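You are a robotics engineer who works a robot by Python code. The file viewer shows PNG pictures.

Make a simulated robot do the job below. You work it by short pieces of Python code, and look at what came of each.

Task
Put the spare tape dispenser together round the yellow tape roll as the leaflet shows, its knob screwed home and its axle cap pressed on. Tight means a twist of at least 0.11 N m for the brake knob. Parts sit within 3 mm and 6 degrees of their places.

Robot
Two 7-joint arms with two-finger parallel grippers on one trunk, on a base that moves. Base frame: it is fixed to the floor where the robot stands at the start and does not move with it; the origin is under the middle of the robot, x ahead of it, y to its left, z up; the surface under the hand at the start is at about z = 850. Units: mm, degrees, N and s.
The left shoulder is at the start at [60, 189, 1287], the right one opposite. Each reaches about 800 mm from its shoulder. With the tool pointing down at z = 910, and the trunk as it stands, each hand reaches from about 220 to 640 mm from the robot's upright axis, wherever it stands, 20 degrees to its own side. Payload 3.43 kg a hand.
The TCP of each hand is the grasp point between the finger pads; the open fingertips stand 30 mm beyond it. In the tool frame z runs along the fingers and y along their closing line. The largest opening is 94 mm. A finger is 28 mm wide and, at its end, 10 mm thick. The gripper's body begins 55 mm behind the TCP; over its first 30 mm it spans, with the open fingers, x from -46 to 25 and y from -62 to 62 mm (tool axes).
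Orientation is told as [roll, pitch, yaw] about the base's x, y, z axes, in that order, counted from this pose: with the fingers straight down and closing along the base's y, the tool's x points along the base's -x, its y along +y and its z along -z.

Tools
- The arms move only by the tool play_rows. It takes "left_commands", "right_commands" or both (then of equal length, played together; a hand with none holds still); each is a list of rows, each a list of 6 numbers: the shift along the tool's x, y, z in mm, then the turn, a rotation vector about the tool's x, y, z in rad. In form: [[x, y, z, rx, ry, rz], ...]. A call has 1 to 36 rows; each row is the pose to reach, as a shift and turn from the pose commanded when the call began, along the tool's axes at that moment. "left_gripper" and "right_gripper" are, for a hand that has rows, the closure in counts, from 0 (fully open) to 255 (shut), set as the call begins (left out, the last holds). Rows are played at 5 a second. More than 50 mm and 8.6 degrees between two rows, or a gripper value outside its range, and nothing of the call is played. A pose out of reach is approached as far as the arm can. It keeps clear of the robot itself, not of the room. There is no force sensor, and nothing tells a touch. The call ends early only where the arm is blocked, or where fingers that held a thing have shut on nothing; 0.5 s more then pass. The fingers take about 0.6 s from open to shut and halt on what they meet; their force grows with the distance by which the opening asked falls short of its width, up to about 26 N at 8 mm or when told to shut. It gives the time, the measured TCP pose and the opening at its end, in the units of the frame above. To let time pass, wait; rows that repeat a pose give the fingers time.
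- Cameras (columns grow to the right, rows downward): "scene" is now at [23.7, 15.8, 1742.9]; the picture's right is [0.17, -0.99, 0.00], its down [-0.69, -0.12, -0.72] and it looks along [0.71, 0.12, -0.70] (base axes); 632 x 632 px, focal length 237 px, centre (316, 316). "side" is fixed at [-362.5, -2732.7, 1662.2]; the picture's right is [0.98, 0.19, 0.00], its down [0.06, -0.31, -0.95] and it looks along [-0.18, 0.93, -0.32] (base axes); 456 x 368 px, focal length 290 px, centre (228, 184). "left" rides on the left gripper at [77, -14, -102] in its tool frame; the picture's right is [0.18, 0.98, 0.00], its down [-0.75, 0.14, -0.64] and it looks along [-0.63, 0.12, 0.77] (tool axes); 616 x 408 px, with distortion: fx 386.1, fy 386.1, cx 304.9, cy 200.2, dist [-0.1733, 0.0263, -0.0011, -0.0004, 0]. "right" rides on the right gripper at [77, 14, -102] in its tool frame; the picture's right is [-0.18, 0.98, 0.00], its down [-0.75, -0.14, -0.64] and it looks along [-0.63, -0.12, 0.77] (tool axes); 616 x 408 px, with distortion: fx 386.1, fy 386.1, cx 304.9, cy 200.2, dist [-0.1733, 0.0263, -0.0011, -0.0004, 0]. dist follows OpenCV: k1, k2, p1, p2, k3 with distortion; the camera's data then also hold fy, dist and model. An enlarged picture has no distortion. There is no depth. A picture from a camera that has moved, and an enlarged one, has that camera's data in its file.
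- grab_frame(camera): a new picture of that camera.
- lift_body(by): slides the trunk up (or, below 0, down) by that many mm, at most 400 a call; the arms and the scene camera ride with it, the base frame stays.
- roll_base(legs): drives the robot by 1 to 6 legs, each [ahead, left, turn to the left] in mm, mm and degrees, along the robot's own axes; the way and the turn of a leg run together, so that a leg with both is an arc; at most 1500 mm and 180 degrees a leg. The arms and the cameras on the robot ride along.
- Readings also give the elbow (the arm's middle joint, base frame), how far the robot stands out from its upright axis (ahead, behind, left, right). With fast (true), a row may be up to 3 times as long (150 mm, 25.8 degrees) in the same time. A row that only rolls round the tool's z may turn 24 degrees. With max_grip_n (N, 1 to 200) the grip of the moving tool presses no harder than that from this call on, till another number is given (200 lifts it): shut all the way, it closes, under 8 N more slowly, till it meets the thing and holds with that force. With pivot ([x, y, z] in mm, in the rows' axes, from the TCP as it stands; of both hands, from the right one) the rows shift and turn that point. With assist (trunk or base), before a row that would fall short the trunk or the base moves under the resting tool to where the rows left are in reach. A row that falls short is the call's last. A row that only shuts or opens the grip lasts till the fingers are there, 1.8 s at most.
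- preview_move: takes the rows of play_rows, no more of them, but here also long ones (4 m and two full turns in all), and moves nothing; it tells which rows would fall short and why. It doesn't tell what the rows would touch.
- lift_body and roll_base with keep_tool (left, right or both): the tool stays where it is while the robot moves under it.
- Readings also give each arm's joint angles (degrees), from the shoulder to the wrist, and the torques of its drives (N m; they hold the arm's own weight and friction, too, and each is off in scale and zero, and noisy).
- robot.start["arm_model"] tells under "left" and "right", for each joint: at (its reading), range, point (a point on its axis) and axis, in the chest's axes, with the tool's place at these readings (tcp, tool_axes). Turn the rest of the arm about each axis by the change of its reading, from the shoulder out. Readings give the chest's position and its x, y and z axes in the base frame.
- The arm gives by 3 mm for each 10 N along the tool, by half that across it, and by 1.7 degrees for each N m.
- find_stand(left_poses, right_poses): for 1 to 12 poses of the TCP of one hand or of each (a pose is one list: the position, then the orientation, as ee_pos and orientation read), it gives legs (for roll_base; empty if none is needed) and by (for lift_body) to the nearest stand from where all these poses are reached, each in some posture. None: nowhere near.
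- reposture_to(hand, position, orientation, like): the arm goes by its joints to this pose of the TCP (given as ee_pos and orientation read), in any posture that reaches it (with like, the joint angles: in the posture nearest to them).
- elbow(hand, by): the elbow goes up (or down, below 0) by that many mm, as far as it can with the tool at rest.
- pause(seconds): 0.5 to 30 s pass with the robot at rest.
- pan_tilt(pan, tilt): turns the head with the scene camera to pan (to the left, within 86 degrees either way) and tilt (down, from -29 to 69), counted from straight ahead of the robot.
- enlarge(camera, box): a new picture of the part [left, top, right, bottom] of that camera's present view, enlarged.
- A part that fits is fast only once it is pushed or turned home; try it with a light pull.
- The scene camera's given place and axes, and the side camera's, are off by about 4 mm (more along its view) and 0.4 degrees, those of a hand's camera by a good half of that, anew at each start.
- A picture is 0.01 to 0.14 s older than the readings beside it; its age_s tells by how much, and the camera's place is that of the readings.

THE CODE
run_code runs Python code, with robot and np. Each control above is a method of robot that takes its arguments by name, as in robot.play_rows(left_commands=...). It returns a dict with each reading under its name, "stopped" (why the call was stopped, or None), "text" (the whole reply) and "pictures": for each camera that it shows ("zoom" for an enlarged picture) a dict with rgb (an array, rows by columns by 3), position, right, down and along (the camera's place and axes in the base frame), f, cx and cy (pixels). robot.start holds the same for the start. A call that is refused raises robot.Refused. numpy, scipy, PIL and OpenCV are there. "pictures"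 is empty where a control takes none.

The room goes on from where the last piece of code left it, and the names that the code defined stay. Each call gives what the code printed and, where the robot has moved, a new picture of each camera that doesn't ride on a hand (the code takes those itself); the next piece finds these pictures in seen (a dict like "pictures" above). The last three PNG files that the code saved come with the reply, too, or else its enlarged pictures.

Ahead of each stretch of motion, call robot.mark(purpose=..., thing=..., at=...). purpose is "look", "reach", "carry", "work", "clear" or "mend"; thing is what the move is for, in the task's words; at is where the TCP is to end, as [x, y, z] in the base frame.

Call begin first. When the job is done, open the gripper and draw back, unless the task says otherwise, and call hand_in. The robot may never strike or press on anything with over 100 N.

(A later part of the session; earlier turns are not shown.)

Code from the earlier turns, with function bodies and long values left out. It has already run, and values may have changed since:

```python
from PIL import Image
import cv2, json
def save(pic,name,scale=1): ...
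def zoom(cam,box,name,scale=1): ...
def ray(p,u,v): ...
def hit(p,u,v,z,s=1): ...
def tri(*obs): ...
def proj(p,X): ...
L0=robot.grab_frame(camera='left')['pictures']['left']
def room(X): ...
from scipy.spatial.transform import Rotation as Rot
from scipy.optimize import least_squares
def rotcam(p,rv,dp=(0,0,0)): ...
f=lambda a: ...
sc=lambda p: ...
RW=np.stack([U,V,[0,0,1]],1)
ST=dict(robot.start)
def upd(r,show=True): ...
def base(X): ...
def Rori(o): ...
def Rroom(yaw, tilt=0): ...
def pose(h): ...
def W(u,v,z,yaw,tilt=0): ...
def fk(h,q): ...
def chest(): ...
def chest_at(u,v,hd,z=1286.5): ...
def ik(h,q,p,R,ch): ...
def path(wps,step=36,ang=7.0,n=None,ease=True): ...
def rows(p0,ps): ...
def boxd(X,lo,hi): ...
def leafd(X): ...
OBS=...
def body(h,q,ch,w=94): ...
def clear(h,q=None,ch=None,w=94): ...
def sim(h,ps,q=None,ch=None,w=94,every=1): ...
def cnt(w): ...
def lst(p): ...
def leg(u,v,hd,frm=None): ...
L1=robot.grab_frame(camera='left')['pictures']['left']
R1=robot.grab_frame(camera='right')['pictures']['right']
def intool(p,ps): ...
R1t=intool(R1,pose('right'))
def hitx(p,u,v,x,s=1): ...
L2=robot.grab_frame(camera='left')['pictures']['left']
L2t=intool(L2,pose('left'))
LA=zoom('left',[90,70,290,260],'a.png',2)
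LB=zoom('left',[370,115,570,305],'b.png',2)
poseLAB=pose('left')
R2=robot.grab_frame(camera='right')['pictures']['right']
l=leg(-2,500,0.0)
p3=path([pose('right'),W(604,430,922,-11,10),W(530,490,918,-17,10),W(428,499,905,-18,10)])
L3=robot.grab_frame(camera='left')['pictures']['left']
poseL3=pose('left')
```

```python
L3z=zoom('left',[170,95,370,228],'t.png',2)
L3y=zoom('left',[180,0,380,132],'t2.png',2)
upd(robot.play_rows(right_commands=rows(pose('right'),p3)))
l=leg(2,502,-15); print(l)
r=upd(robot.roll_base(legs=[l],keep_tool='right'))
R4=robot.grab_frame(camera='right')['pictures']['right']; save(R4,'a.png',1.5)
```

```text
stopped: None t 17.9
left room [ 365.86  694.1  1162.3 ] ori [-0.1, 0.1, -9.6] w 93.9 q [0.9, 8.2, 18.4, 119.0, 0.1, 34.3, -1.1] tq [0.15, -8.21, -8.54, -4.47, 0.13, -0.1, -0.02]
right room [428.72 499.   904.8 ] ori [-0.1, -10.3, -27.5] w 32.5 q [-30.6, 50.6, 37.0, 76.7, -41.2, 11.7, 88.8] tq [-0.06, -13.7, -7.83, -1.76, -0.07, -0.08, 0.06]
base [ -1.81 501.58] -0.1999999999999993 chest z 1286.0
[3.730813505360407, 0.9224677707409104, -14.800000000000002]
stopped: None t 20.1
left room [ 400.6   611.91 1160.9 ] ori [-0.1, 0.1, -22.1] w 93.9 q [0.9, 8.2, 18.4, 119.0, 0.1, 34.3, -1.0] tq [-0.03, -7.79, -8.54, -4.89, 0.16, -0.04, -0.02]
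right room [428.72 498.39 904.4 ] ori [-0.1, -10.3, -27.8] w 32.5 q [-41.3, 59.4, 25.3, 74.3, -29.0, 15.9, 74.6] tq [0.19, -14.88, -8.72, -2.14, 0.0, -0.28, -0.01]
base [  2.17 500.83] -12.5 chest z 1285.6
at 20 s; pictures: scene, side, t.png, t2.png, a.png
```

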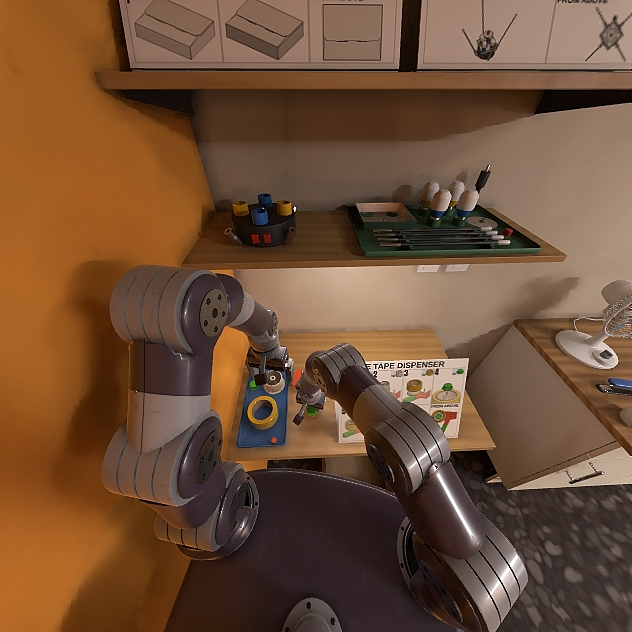

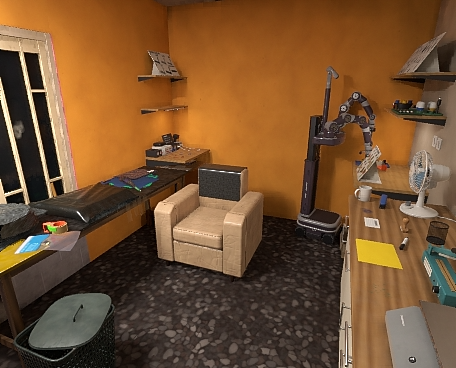

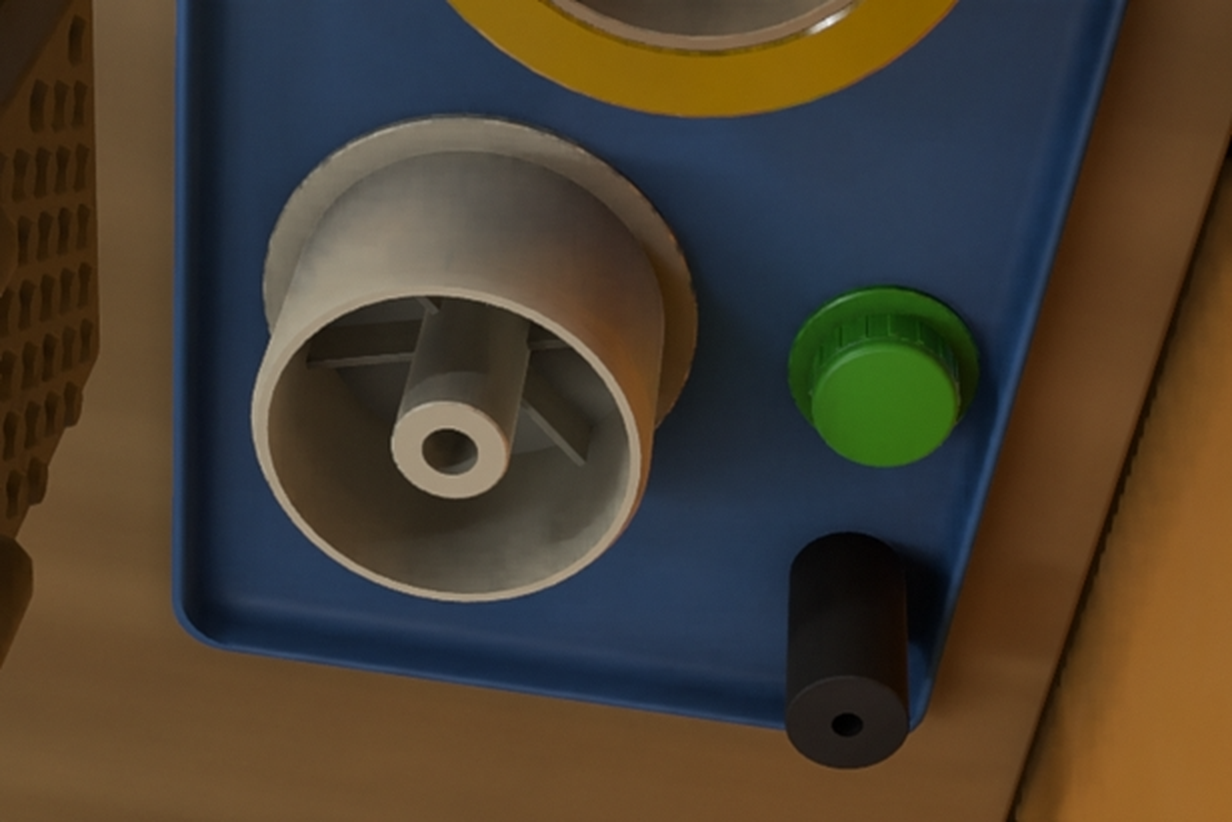

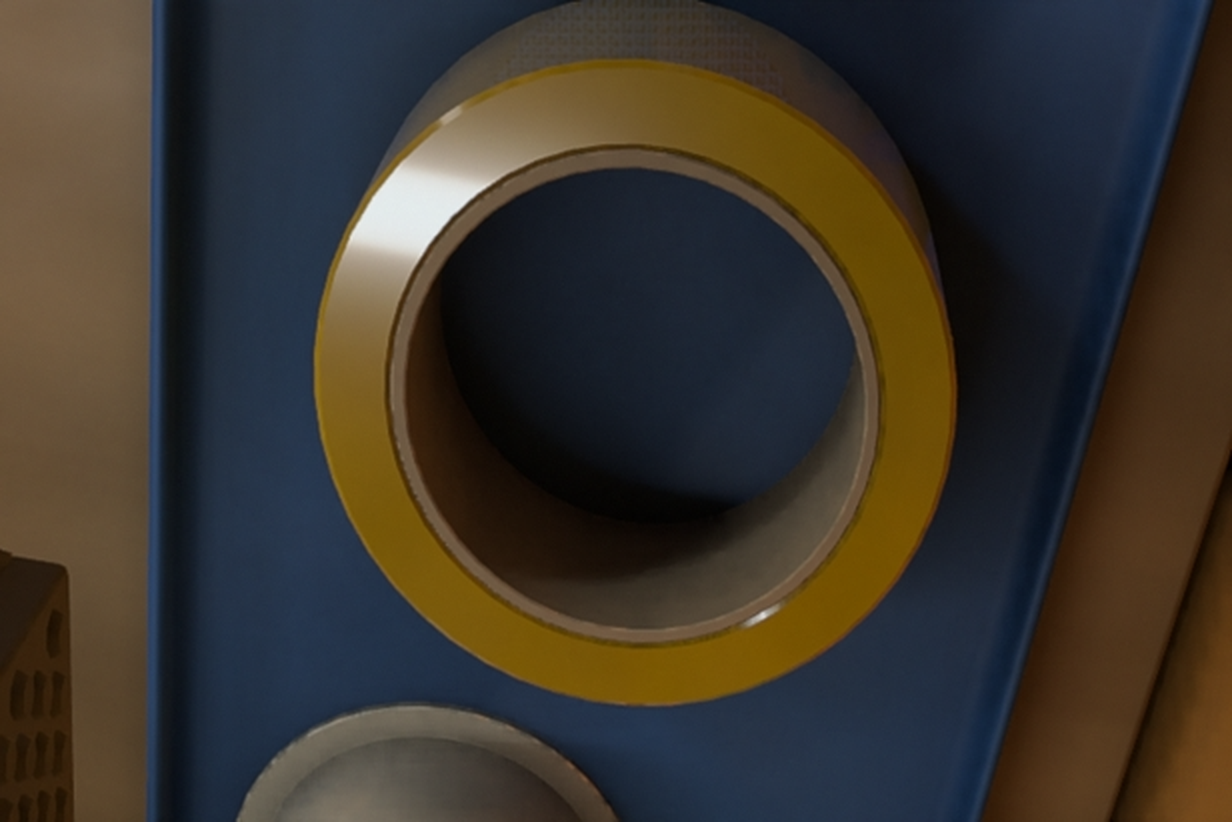

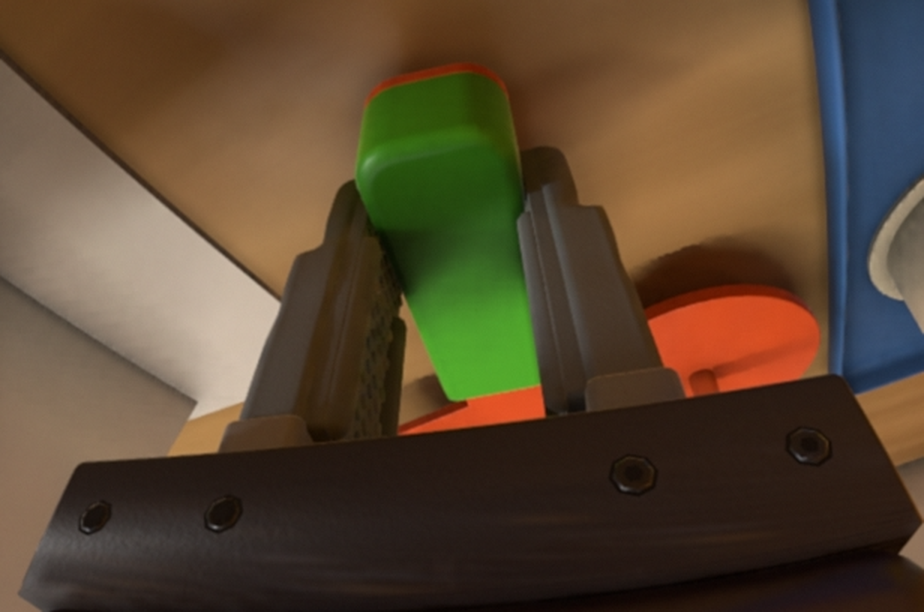

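```python
print('disc edge',room(hit(R4,818,340,871,1.5)),'tray',room(hit(R4,829,300,852,1.5)))
pd=path([pose('right'),W(418,498,886.5,-18,10)],n=4)
pt=path([W(418,498,886.5,-18,10),W(411,500.3,888,-18,27),W(404.7,502.3,886,-18,45)])
q=sim('right',pd+pt,w=46,every=2)
print(robot.preview_move(right_commands=rows(pose('right'),pd+pt))['text'])
robot.mark(purpose='carry',thing='dispenser frame',at=lst(pd[-1][0]))
upd(robot.play_rows(right_commands=rows(pose('right'),pd)))
robot.mark(purpose='reach',thing='dispenser frame (handle, to hold it steady)',at=lst(pt[-1][0]))
upd(robot.play_rows(right_commands=[[0]*6]*2+rows(pose('right'),pt),right_gripper=cnt(48)))
R5=robot.grab_frame(camera='right')['pictures']['right']; save(R5,'a.png',1.5)
zq=zoom('scene',[235,345,365,475],'b.png',1.5)
```

```text
disc edge [570.58 587.37 871.  ] tray [575.36 599.94 852.  ]
[427. 498. 902.] [-41.  60.  25.  74. -29.  16.  75.] 0.0 [(9, 'leaf', 'body'), (19, 'table', 'fing')]
[420. 498. 889.] [-42.  61.  27.  73. -31.  14.  77.] 0.1 [(7, 'table', 'fing'), (9, 'leaf', 'body')]
[417. 498. 887.] [-43.  58.  33.  70. -41.  14.  87.] 0.0 [(4, 'table', 'fing'), (9, 'leaf', 'body')]
[412. 500. 888.] [-48.  46.  62.  51. -73.  20. 123.] 0.3 [(4, 'table', 'fing'), (15, 'leaf', 'body')]
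[407. 502. 887.] [-54.  43.  79.  35. -89.  32. 142.] 0.1 [(4, 'table', 'fing'), (22, 'leaf', 'body')]
[405. 502. 886.] [-57.  46.  83.  30. -94.  39. 149.] 0.0 [(4, 'table', 'fing'), (26, 'leaf', 'body')]
every row is in reach
stopped: None t 22.1
left room [ 400.55  612.21 1160.8 ] ori [-0.1, 0.1, -22.0] w 93.9 q [0.9, 8.3, 18.4, 118.9, 0.1, 34.3, -1.1] tq [-0.31, -7.86, -8.53, -4.57, 0.09, -0.04, -0.06]
right room [418.09 497.12 888.  ] ori [0.0, -10.1, -27.4] w 32.5 q [-41.7, 60.3, 28.1, 73.0, -32.2, 13.6, 78.1] tq [0.18, -14.4, -8.34, -2.01, 0.16, -0.17, -0.06]
base [  2.17 500.83] -12.5 chest z 1285.6
stopped: None t 24.6
left room [ 400.67  612.12 1160.8 ] ori [-0.1, 0.1, -22.0] w 93.9 q [0.9, 8.4, 18.4, 118.8, 0.1, 34.4, -1.1] tq [-0.19, -7.85, -8.53, -4.3, 0.15, -0.05, -0.03]
right room [404.37 502.74 885.3 ] ori [0.1, -45.2, -27.7] w 48.4 q [-57.1, 45.8, 84.9, 27.1, -93.2, 39.1, 148.0] tq [0.27, -11.27, -6.34, -1.84, -0.21, 0.63, -0.02]
base [  2.17 500.83] -12.5 chest z 1285.2
at 25 s; pictures: scene, side, a.png, b.png
```

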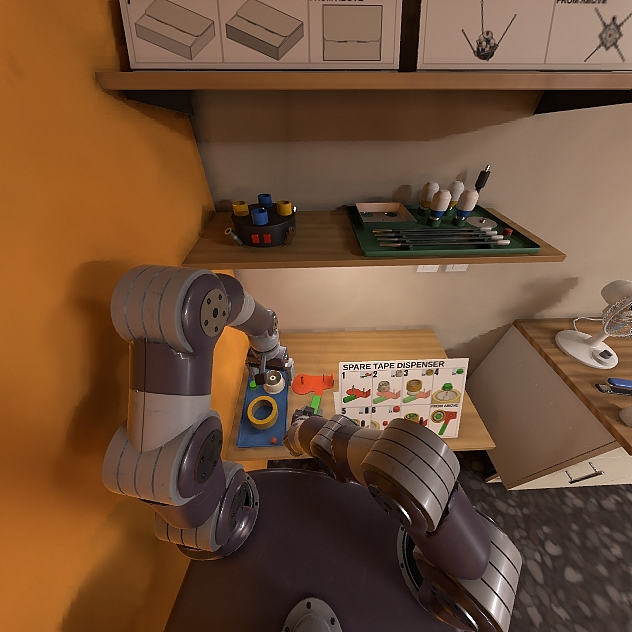

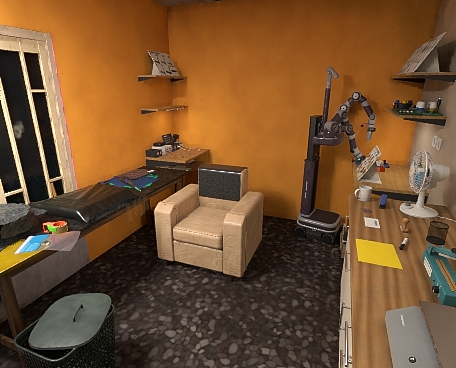

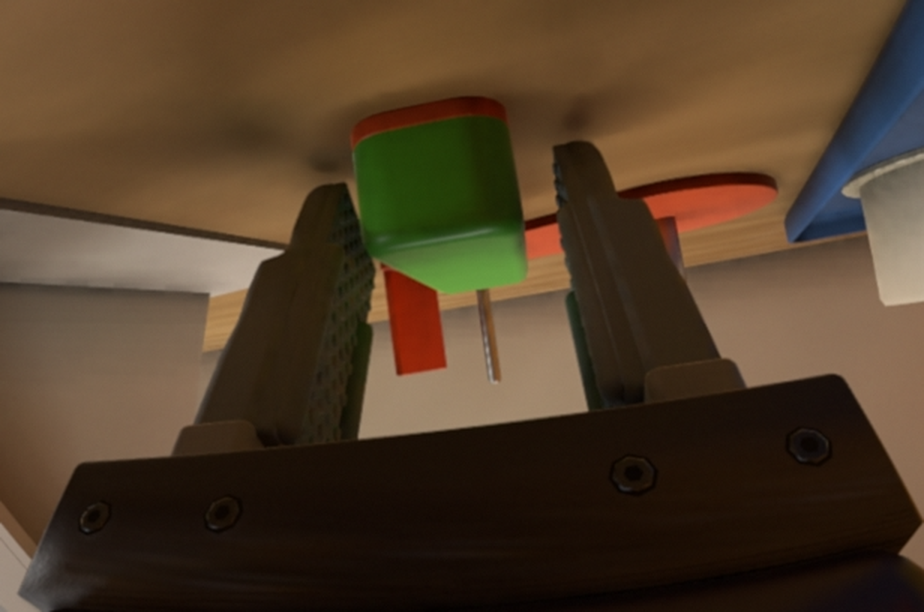

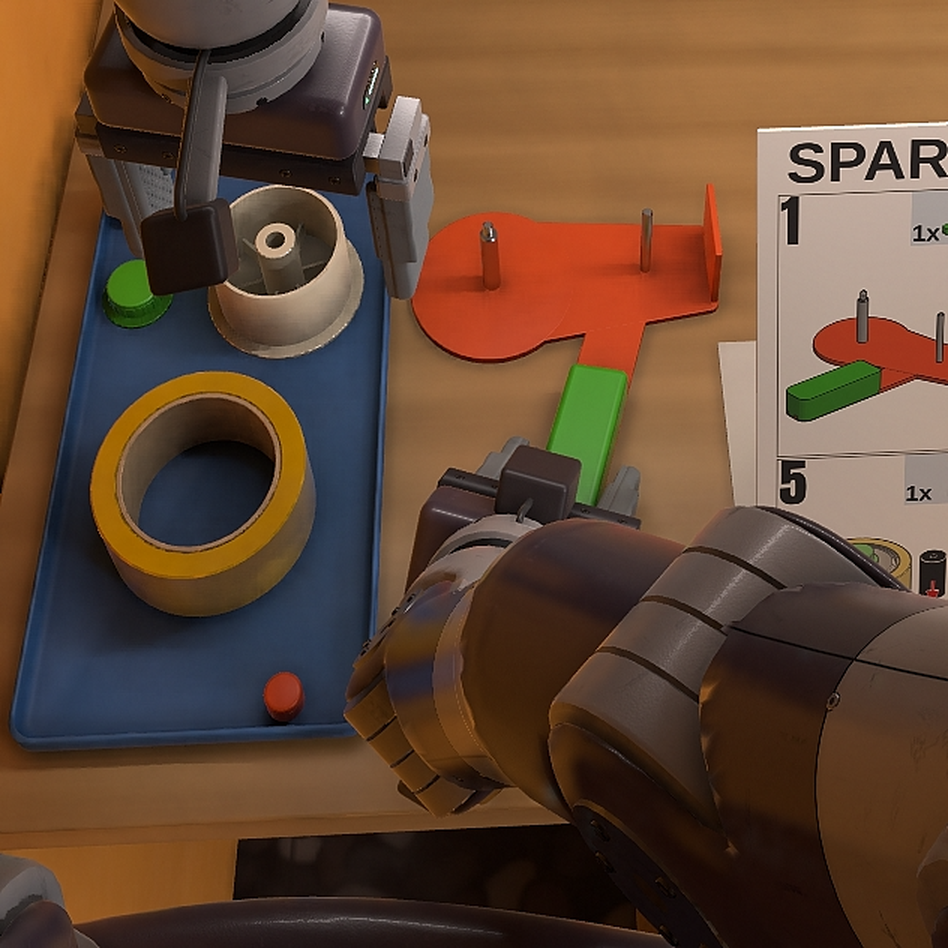

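```python
upd(robot.play_rows(right_commands=[[0]*6],right_gripper=255))
L4=robot.grab_frame(camera='left')['pictures']['left']; save(L4,'a.png',1.5); poseL4=pose('left')
def zoomat(cam,X,name,hw=51,scale=2,off=(0,0)):
    p=robot.grab_frame(camera=cam)['pictures'][cam]; u,v=proj(p,X)[0]+off; H,Wd=p['rgb'].shape[:2]; hh=hw*H/Wd
    u=np.clip(u,hw,Wd-hw); v=np.clip(v,hh,H-hh)
    z_=zoom(cam,[int(round(x)) for x in(u-hw,v-hh,u+hw,v+hh)],name,scale); z_['lp']=pose('left'); z_['rp']=pose('right'); z_['q']=list(ST['left_joint angles']); return z_
L4z=zoomat('left',base([548,620,890]),'b.png',110)
R6=robot.grab_frame(camera='right')['pictures']['right']; save(R6,'c.png',1.5)
```

```text
stopped: None t 25.1
left room [ 400.75  612.24 1160.8 ] ori [-0.1, 0.1, -22.0] w 93.9 q [0.9, 8.4, 18.4, 118.8, 0.1, 34.4, -1.1] tq [-0.52, -8.17, -8.46, -4.96, 0.1, -0.08, -0.03]
right room [404.54 502.36 885.4 ] ori [0.0, -45.2, -27.5] w 36.5 q [-57.1, 45.7, 84.9, 27.2, -93.3, 39.1, 147.9] tq [0.3, -11.64, -6.58, -2.22, -0.17, 0.77, 0.0]
base [  2.17 500.83] -12.5 chest z 1285.2
at 25 s; pictures: scene, side, a.png, b.png, c.png
```

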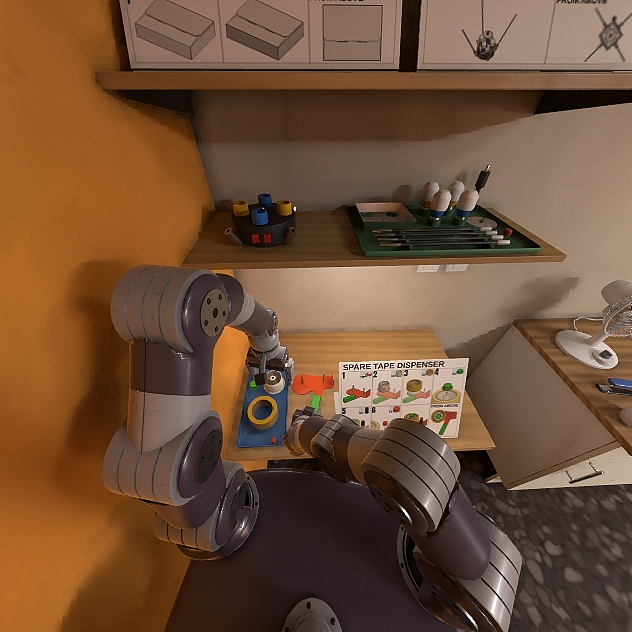

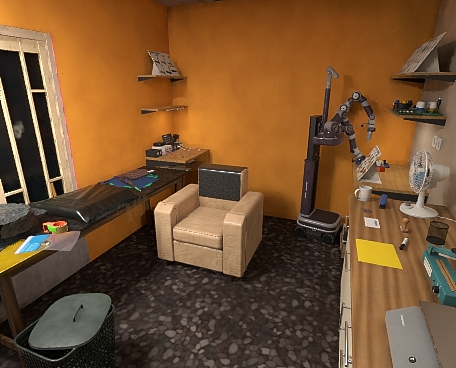

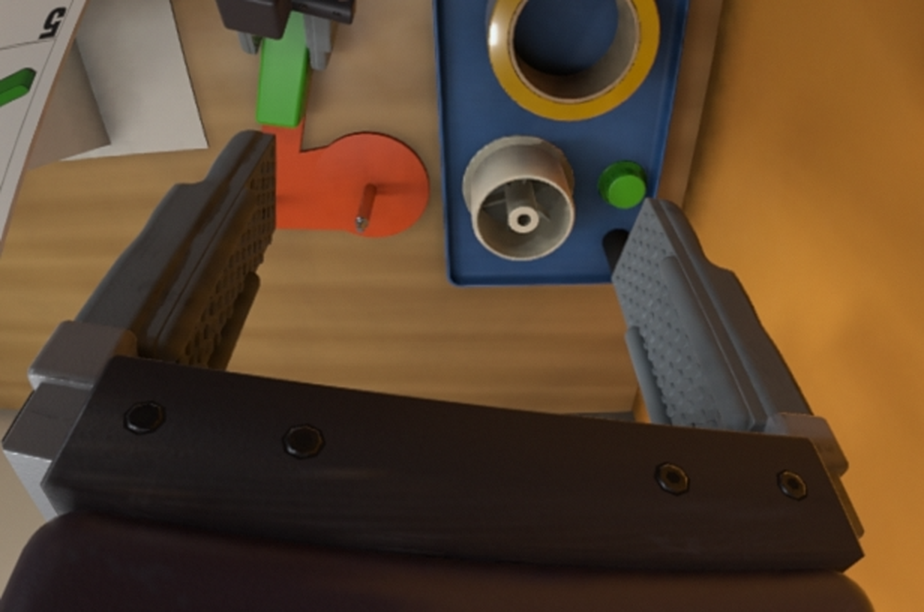

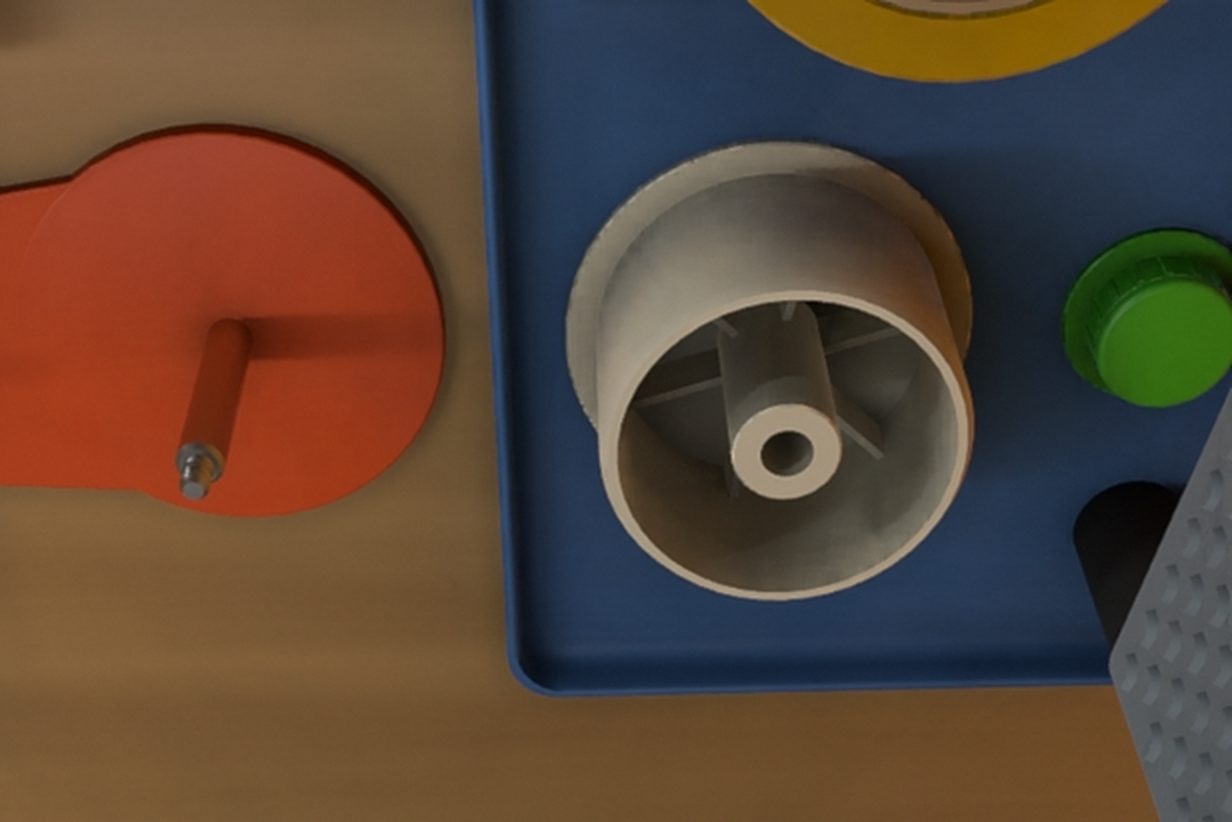

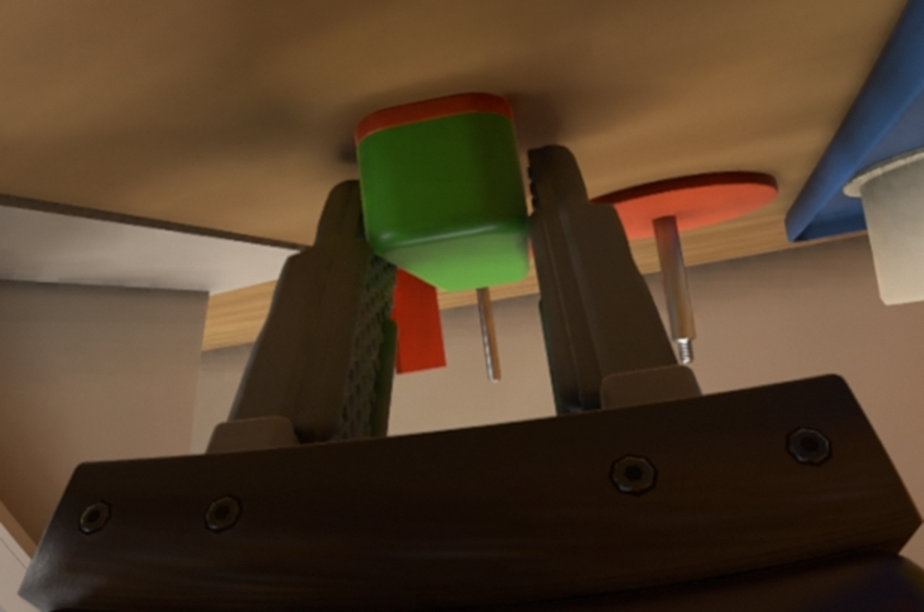

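```python
from scipy.ndimage import map_coordinates, gaussian_filter
print('hub bore',[ (room(x) if i==0 else x) for i,x in enumerate(tri((L3z,449,451,2),(L4z,787,454,2),(L0,523,408,1.5)))])
print('hub bore',[ (room(x) if i==0 else x) for i,x in enumerate(tri((L3z,449,451,2),(L4z,787,454,2)))])
def circ(c,r,t,R=np.eye(3)): return np.array(c)+r*(np.outer(np.cos(t),R[:,0])+np.outer(np.sin(t),R[:,1]))
def edges(p,c,r,rng=2.0,arcs=((0,360),),R=RW,n=90,sign=0,ch=None):
    t=np.concatenate([np.radians(np.arange(a,b,360/n)) for a,b in arcs]); ds=np.linspace(-rng,rng,81)
    im=gaussian_filter(p['rgb'].astype(float),(0.8,0.8,0)); out=[]
    for a in t:
        X=np.array(c)+np.outer(r+ds,np.cos(a)*R[:,0]+np.sin(a)*R[:,1]); uv=proj(p,X)
        if uv.min()<2 or uv[:,0].max()>im.shape[1]-3 or uv[:,1].max()>im.shape[0]-3: continue
        v=np.stack([map_coordinates(im[...,k],[uv[:,1]-.5,uv[:,0]-.5],order=2) for k in range(3)],1)
        dv=np.gradient(v,axis=0)
        g=np.linalg.norm(dv,axis=1) if sign==0 else sign*(dv@(np.ones(3) if ch is None else np.array(ch)))
        i=g.argmax()
        if 1<i<79: out.append(uv[i])
    return np.array(out)
def planept(p,uv,c,R):
    o=np.array(p['position']); D=np.array([ray(p,u,v)[1] for u,v in uv]); n=R[:,2]
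    return o+D*(((np.array(c)-o)@n)/(D@n))[:,None]
def fitc(obs,c,r,R=RW,fixz=False,fixr=False):
    Ds=[(np.array(p['position']),np.array([ray(p,u,v)[1] for u,v in uv])) for p,uv in obs]; n=R[:,2]
    def un(x): return np.array(c)+R@[x[0],x[1],0 if fixz else x[2]],r+(0 if fixr else x[3])
    def f(x):
        cc,rr=un(x); return np.concatenate([np.linalg.norm(o+D*(((cc-o)@n)/(D@n))[:,None]-cc,axis=1)-rr for o,D in Ds])
    s=least_squares(f,np.zeros(4),loss='soft_l1',f_scale=0.2); s=least_squares(f,s.x,loss='cauchy',f_scale=0.15)
    return (*un(s.x),float(np.median(abs(s.fun))))
def autoc(pics,c,r,R=RW,rng=2,fixz=False,fixr=False,**kw):
    for it in range(2):
        obs=[(p,edges(p,c,r,rng if it==0 else min(rng,1.2),R=R,**kw)) for p in pics]
        c,r,e=fitc(obs,c,r,R,fixz,fixr)
    return c,r,e
def over(p,name,circles=(),pts=(),s=2,R=RW,gam=1):
    im=cv2.resize((255*(p['rgb']/255.)**gam).astype(np.uint8),None,fx=s,fy=s,interpolation=cv2.INTER_CUBIC)
    for cr in circles:
        uv=proj(p,circ(cr[0],cr[1],np.linspace(0,2*np.pi,72),cr[2] if len(cr)>2 else R))*s
        for a in uv: cv2.circle(im,(int(a[0]*16-8),int(a[1]*16-8)),16,(0,255,255),-1,cv2.LINE_AA,4)
    for X in pts:
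        a=proj(p,X)[0]*s; cv2.drawMarker(im,(int(a[0]),int(a[1])),(255,0,255),cv2.MARKER_CROSS,14,1)
    Image.fromarray(im).save(name)
for p,uv in((L3z,(449,451)),(L4z,(787,454)),(LB,(331,338))):
    c0=hit(p,*uv,903,2)
    for r0,sg in((38,-1),(35,1),(11,-1),(5.5,1)):
        c,r_,e=autoc([p],c0,r0,fixz=True,sign=sg); print(r0,room(c),round(r_,2),round(e,2))
zq=zoomat('scene',base([548,540,890]),'a.png',40,1.5)
R6z=zoomat('right',base([548,537,890]),'b.png',110)
```

```text
hub bore [array([547.1 , 654.35, 905.5 ]), [1.6, 0.3, 1.8]]
hub bore [array([543.88, 653.87, 911.72]), [0.3, 0.3]]
38 [550.81 653.46 903.  ] 36.27 0.12
35 [550.82 653.57 903.  ] 34.21 0.06
11 [550.45 653.5  903.  ] 11.07 0.07
5.5 [550.81 653.56 903.  ] 5.31 0.04
38 [548.98 654.56 903.  ] 36.36 0.08
35 [548.95 654.73 903.  ] 34.25 0.06
11 [548.6  654.53 903.  ] 11.08 0.09
5.5 [548.96 654.73 903.  ] 5.3 0.05
38 [551.88 654.72 903.  ] 37.1 0.5
35 [550.29 655.9  903.  ] 34.22 0.14
11 [550.01 655.12 903.  ] 10.89 0.17
5.5 [551.16 654.49 903.  ] 3.88 0.19
at 25 s; pictures: a.png, b.png
```

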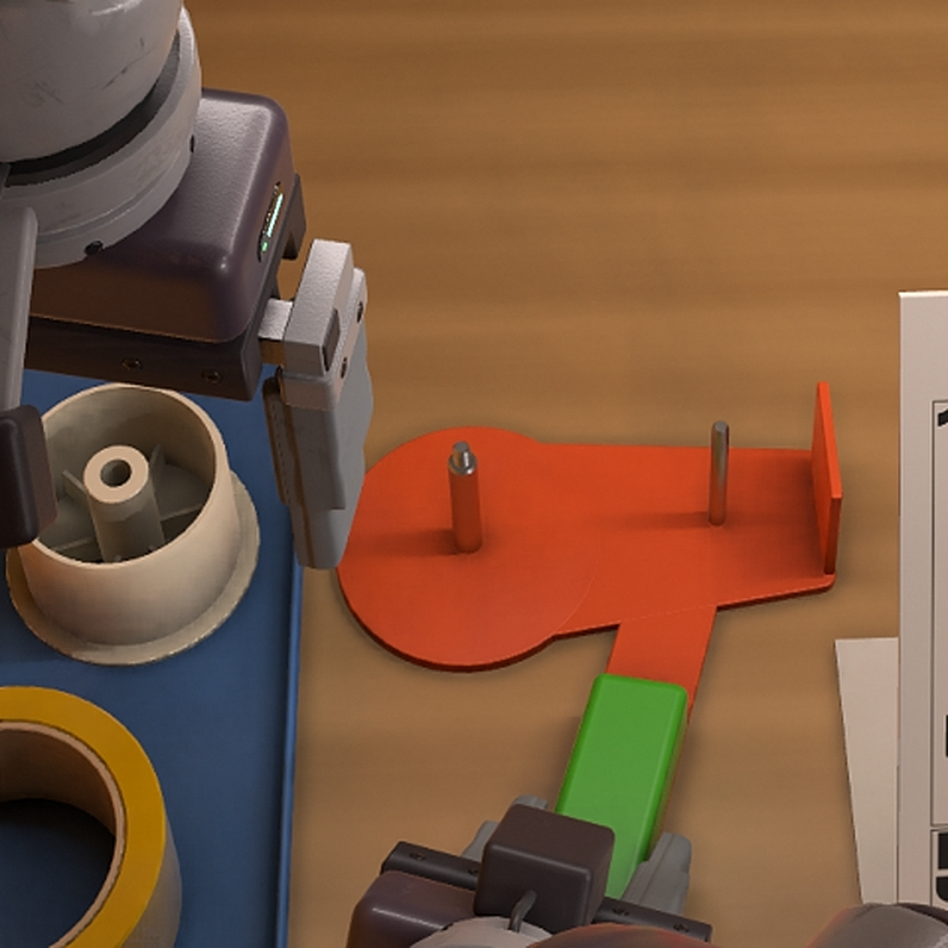

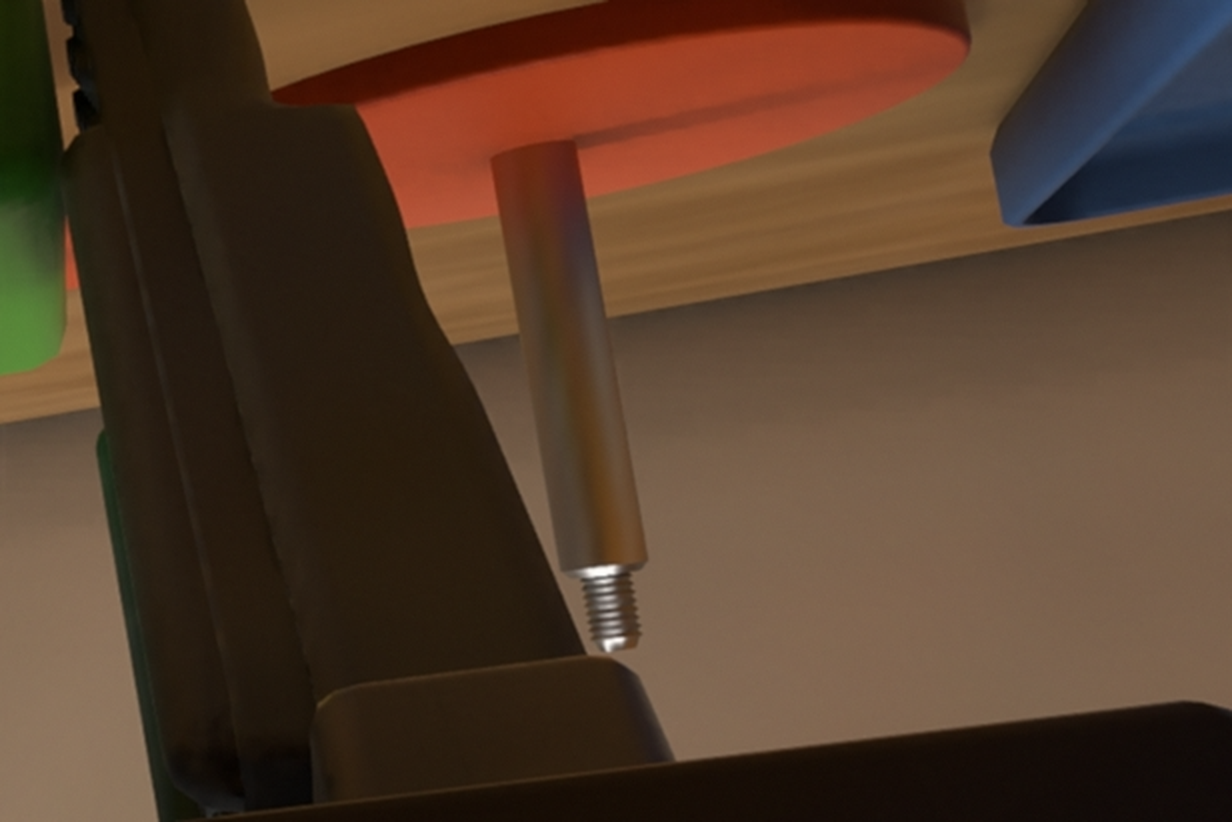

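```python
np.set_printoptions(precision=4,suppress=True)
P0=(np.array(robot.start['left_ee_pos']),Rori(robot.start['left_orientation']))
P1=(np.array([442.7, 424.5, 1160.8]),Rori([-0.2,0.1,-9.5]))
for p,ps in((L0,P0),(L1,P1),(LB,poseLAB),(L3,poseL3),(L4,poseL4)):
    t=intool(p,ps); print(p['position'],t['position'],t['right'],t['along'])
np.set_printoptions(precision=2,suppress=True)
for n_,o in [('stud top',((L4z,194,491,2),(R6z,619,651,2))),('shoulder',((L4z,200,463,2),(R6z,605,573,2))),('base',((L4z,231,338,2),(R6z,534,153,2)))]:
    X,e=tri(*o); print(n_,e,room(X))
c,r_,e=autoc([L4z],hit(L4z,231,338,854,2),46,fixz=True,arcs=((20,130),),rng=3); print('disc',room(c),r_,e)
for zf_ in(853,856,859):
  for p in(L3z,L4z):
    c,r_,e=autoc([p],base([550,654,zf_]),44,fixz=True,arcs=((90,270),),rng=4,sign=-1); print('flange',room(c),r_,e)
```

```text
[ 246.6  419.6 1249.1] [  76.6243  -14.3    -100.7339] [0.1838 0.983  0.0005] [-0.6291  0.1172  0.7685]
[ 364.8  424.2 1262.5] [  76.9595  -13.5075 -101.5193] [0.184  0.9829 0.0007] [-0.6309  0.1176  0.7669]
[ 364.7  421.6 1262.2] [  76.7327  -15.8634 -101.1387] [0.1854 0.9827 0.0016] [-0.6327  0.1182  0.7652]
[ 398.   623.1 1262.1] [ 76.2413 -13.9524 -99.5429] [0.1841 0.9829 0.0012] [-0.6328  0.1177  0.7653]
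[ 419.8  552.9 1263.3] [  76.8024  -14.7429 -102.3405] [0.1835 0.983  0.0012] [-0.6317  0.1169  0.7663]
stud top [0.4, 0.4] [543.11 538.07 919.87]
shoulder [0.4, 0.4] [542.74 538.02 910.31]
base [0.5, 0.5] [544.02 537.84 857.53]
disc [545.82 535.49 854.  ] 47.68603496875058 0.057125349542104686
flange [551.46 653.55 853.  ] 44.42441559570004 0.08121456522241743
flange [549.48 654.75 853.  ] 44.54900732033464 0.06469848281943769
flange [549.57 653.74 856.  ] 44.1236742921561 0.08406478857324373
flange [547.85 654.47 856.  ] 44.244875861779086 0.06425343813299378
flange [547.65 653.94 859.  ] 43.79671996286281 0.08093823462358074
flange [546.17 654.16 859.  ] 43.90763964462456 0.06914155223496721
at 25 s; pictures: none, as the robot has not moved
```

```python
OBS['lwall']=lambda X:797-X[:,1]
def armarm(ql,qr=None):
    XL,rL,nL=body('left',ql,chest(),ST['left_gripper_width']);XR,rR,nR=body('right',ST['right_joint angles'] if qr is None else qr,chest(),33)
    D=np.linalg.norm(XL[:,None]-XR[None],axis=2)-rL[:,None]-rR[None]; i,j=np.unravel_index(D.argmin(),D.shape); return (int(D.min()),nL[i],nR[j])
def check(ps,h='left',w=94):
    q=ST[h+'_joint angles'];worst={};aa=(999,);em=0
    for p,R in ps:
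        q,e=ik(h,q,p,R,chest());em=max(e,em)
        for d,k,n in clear(h,q,None,w):
            if d<worst.get(k,(999,))[0]:worst[k]=(d,n)
        aa=min(aa,armarm(q) if h=='left' else armarm(ST['left_joint angles'],q))
    t=robot.preview_move(**{h+'_commands':rows(pose(h),ps)})['text']
    print('check',len(ps),'rows',worst,'arm',aa,'q',q.round(),'e',round(em,1),t); return t.startswith('every')
def go(ps,h='left',show=True,**kw):
    r=robot.play_rows(**{h+'_commands':rows(pose(h),ps)},**kw); upd(r,False); brief(r,h); return r
def brief(r,h='left'):
    print('stopped:',r.get('stopped'),'t',r.get('time_s'),h,room(ST[h+'_ee_pos']),'ori',ST[h+'_orientation'],'w',ST[h+'_gripper_width'],'q',ST[h+'_joint angles'],'tq',ST[h+'_joint torques'])
ps=path([pose('left'),W(500,642,1050,-45),W(548,654,962,-60)])
if check(ps):
    robot.mark(purpose='reach',thing='hub',at=lst(base([548,654,912])))
    go(ps)
    L5=robot.grab_frame(camera='left')['pictures']['left']; save(L5,'a.png',1.5); L5['lp']=pose('left')
    L5z=zoomat('left',base([548,654,890]),'b.png',170)
    print(ST['right_gripper_width'],ST['right_ee_pos'])
```

```text
check 10 rows {'lwall': (55, 'cam'), 'shelf': (78, 'fore')} arm (79, 'fing', 'body') q [ 10.  55.  18.  79.  -0.  28. -58.] e 0.2 every row is in reach
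stopped: None t 28.1 left [550.75 652.55 964.1 ] ori [-0.2, -0.2, -69.2] w 93.9 q [9.9, 54.5, 18.8, 78.5, 0.4, 28.1, -57.5] tq [-0.16, -14.79, -9.79, -3.96, 0.05, -0.03, -0.04]
36.6 [481.7, 429.6, 885.3]
at 28 s; pictures: scene, side, a.png, b.png
```

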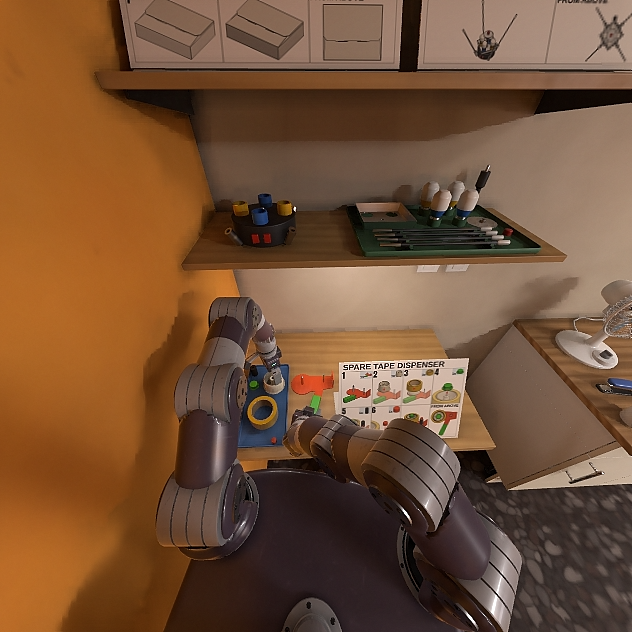

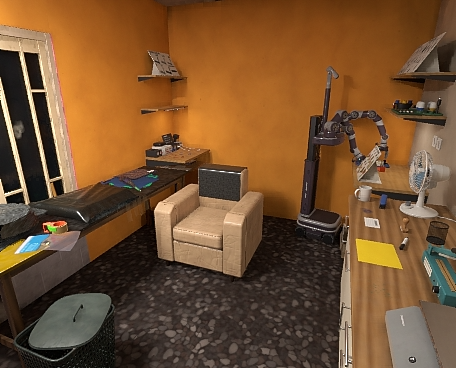

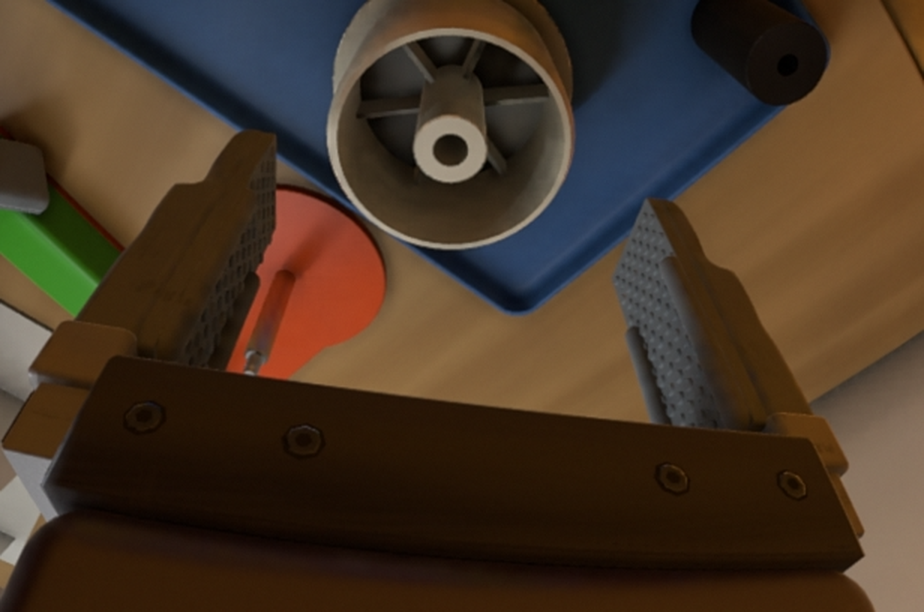

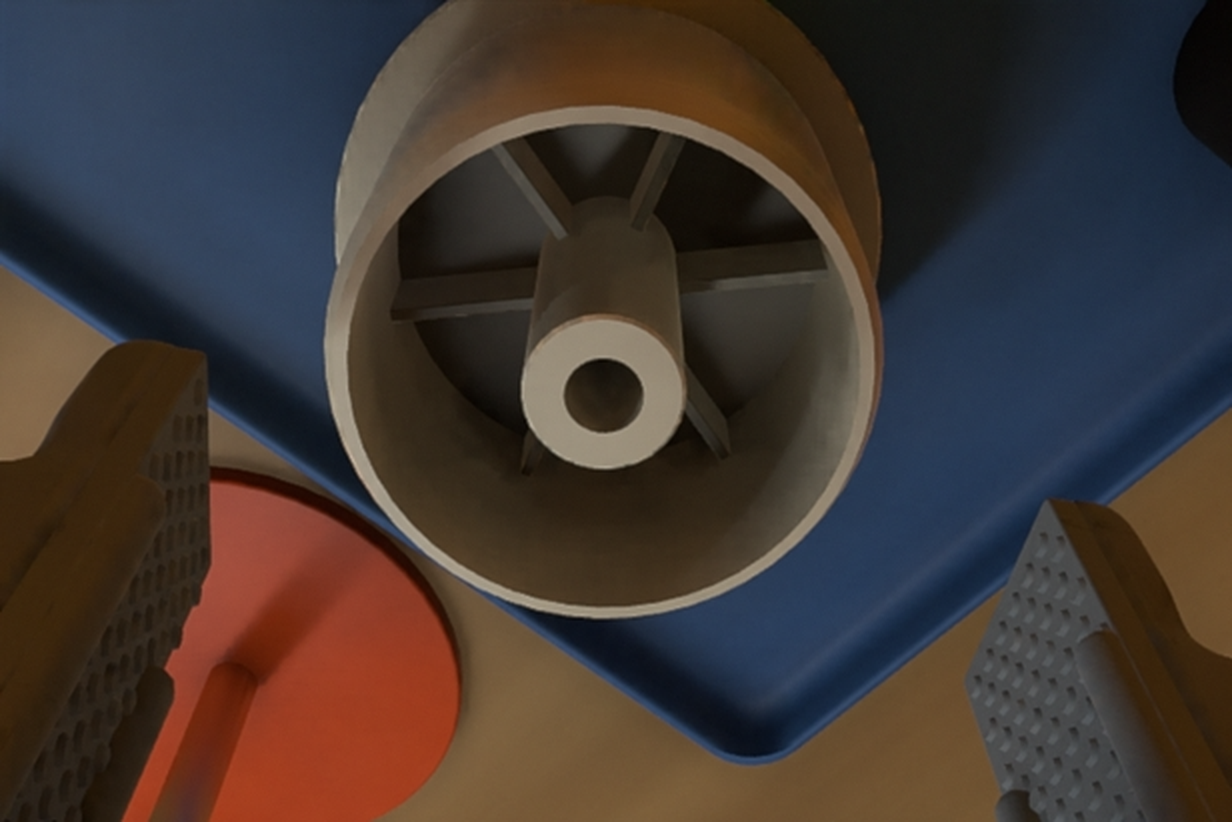

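```python
MP=np.array([76.8,-14.3,-101.6]); a_=np.array([-0.6315,0.1175,0.7664]);a_/=np.linalg.norm(a_); r_=np.array([0.184,0.983,0.001]); r_-=a_*(r_@a_); r_/=np.linalg.norm(r_); MR=np.stack([r_,np.cross(a_,r_),a_],1)
def camR(p):
    M=np.stack([p['right'],p['down'],p['along']],1); u,s,vt=np.linalg.svd(M); return u@vt
def mk(p,pos,R):
    q=dict(p); q['position']=pos; q['right'],q['down'],q['along']=R.T; return q
def toolpose(p):
    R=camR(p)@MR.T; t=np.array(p['position'])-R@MP
    if 'lp' in p:
        t=(t+p['lp'][0])/2; R=Rot.from_matrix([R,p['lp'][1]]).mean().as_matrix()
    return t,R
MC=np.zeros(6)
def tcam(p,mc=None):
    mc=MC if mc is None else mc; return mk(p,MP+mc[:3],Rot.from_rotvec(np.radians(mc[3:])).as_matrix()@MR)
def wcam(p,mc=None,d=np.zeros(6)):
    t,R=toolpose(p); t=t+d[:3];R=Rot.from_rotvec(np.radians(d[3:])).as_matrix()@R; c=tcam(p,mc); return mk(p,t+R@c['position'],R@camR(c))
L0['lp']=P0;L1['lp']=P1;LA['lp']=LB['lp']=poseLAB;L3['lp']=L3z['lp']=L3y['lp']=poseL3;L4['lp']=poseL4
for p,u,v in[(LA,612,110),(LA,619,366),(LB,415,97),(LB,320,310)]: print(hit(tcam(p),u,v,30,2))
def cenpix(p,c,r,**kw):
    c,r,e=autoc([p],c,r,fixz=True,**kw); return proj(p,c)[0],r/np.linalg.norm(c-p['position']),e
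OB=[] # view, pic, name, uv(px), sigma px, optional angular radius
for vid,p,uv in((3,L3z,(449,451)),(4,L4z,(787,454)),(2,LB,(331,338)),(5,L5z,(604,396))):
    uv,ar,e=cenpix(p,hit(p,*uv,905,2),34,sign=1); OB.append((vid,p,'hub',uv,0.5 if vid!=2 else 2,ar if vid!=2 else None))
for vid,p,n_,u,v,s_ in[(3,L3z,'roller',847,724,2),(5,L5,'roller',788,64,1.5),(0,L0,'knob',595,397,1.5),(3,L3z,'knob',884,405,2),(4,L4z,'knob',1165,345,2),(0,L0,'foot',284,266,1.5),(1,L1,'foot',326,157,1.5),(2,LA,'foot',760,178,2),(3,L3,'foot',79,125,1.5),(4,L4,'foot',207,148,1.5),(4,L4z,'sh',200,463,2),(5,L5,'sh',256,357,1.5)]:
    OB.append((vid,p,n_,np.array([u,v])/s_,0.8,None))
FT=[(LA,612,110,2,1,-1,93.9),(LA,619,366,2,-1,-1,93.9),(LB,415,97,2,1,1,93.9),(LB,320,310,2,-1,1,93.9)]
def bundle():
    global MC,PT,VD,RAD
    names=sorted({o[2] for o in OB}); vids=sorted({o[0] for o in OB}); rn=sorted({o[2] for o in OB if o[5]})
    X0=[tri(*[(o[1],o[3][0],o[3][1],1) for o in OB if o[2]==n])[0] for n in names]
    nv=6*len(vids);n3=3*len(names)
    def f(x):
        mc=x[:6];D=x[6:6+nv].reshape(-1,6);X=x[6+nv:6+nv+n3].reshape(-1,3);rr=x[6+nv+n3:-2];a,b=x[-2:]
        res=[mc/[2,2,2,.2,.2,.2],(D/[.5,.5,.5,.07,.07,.07]).ravel()]
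        for vid,p,n,uv,sg,ar in OB:
            c=wcam(p,mc,D[vids.index(vid)]);Y=X[names.index(n)];res.append((proj(c,Y)[0]-uv)/sg)
            if ar: res.append([(ar*np.linalg.norm(Y-c['position'])-rr[rn.index(n)])/0.08])
        for p,u,v,s,sx,sy,w in FT: res.append((proj(tcam(p,mc),[sx*a,sy*(w/2+b),30])[0]-np.array([u,v])/s)/1.5)
        return np.concatenate(res)
    s=least_squares(f,np.r_[np.zeros(6+nv),np.ravel(X0),[30]*len(rn),13.5,1.5],loss='soft_l1')
    x=s.x;MC=x[:6];VD=dict(zip(vids,x[6:6+nv].reshape(-1,6)));PT=dict(zip(names,x[6+nv:6+nv+n3].reshape(-1,3)));RAD=dict(zip(rn,x[6+nv+n3:-2]))
    sd=np.sqrt(np.diag(np.linalg.inv(s.jac.T@s.jac)))
    print('mount',MC,'sd',sd[:6],'tip',x[-2:],'cost',round(s.cost,1),RAD)
    for i,n in enumerate(names):print(n,room(PT[n]),sd[6+nv+3*i:9+nv+3*i])
bundle()
t,R=toolpose(L5); print('hub in tool',R.T@(PT['hub']-t-VD[5][:3]))
```

```text
[ 12.09 -47.69  30.  ]
[-15.19 -47.55  30.  ]
[11.97 48.58 30.  ]
[-15.36  48.83  30.  ]
mount [ 1.23 -0.24  0.55  0.05  0.02  0.07] sd [0.99 0.57 1.49 0.15 0.12 0.13] tip [13.58  0.99] cost 6.4 {'hub': np.float64(33.89930636617849)}
foot [500.   412.47 855.47] [1.39 1.17 2.56]
hub [546.21 653.67 905.66] [0.74 0.8  1.59]
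knob [545.25 736.98 868.38] [1.73 0.99 2.91]
roller [597.92 739.33 907.77] [2.54 0.95 3.68]
sh [543.9  536.42 906.49] [0.81 0.94 1.7 ]
hub in tool [ 3.83 -3.   57.74]
at 28 s; pictures: none, as the robot has not moved
```

```python
def cur():
    p=robot.grab_frame(camera='left')['pictures']['left']; p['lp']=pose('left'); return toolpose(p)
def gol(ps,p0=None,**kw):
    r=robot.play_rows(left_commands=rows(p0 or cur(),ps),**kw); upd(r,False); brief(r); return r
def grip(c,h='left',n=1,**kw):
    r=robot.play_rows(**{h+'_commands':[[0]*6]*n,h+'_gripper':c},**kw); upd(r,False); brief(r,h); return r
def lpic(name=None):
    p=robot.grab_frame(camera='left')['pictures']['left']; p['lp']=pose('left')
    if name: save(p,name,1.5)
    return p
p0=cur(); tg=PT['hub']+[0,0,6]
gol(path([p0,(tg+[0,0,28],Rroom(-60)),(tg,Rroom(-60))],n=5),p0)
L6z=zoomat('left',PT['hub']-[0,0,15],'a.png',210)
c,r_,e=autoc([tcam(L6z)],np.array([0,0,6.]),33.9,R=np.eye(3),fixr=True,sign=1,rng=2.5,arcs=((-50,50),(130,230))); print('hub in tool',c,r_,e)
```

```text
stopped: None t 29.6 left [544.82 652.87 910.4 ] ori [0.1, 0.0, -69.9] w 93.9 q [9.8, 61.7, 20.2, 74.2, -0.5, 23.6, -57.1] tq [-0.18, -14.4, -9.64, -4.05, 0.04, -0.13, 0.02]
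hub in tool [0.25 1.42 5.74] 33.9 0.03461152094098097
at 30 s; pictures: scene, side, a.png
```

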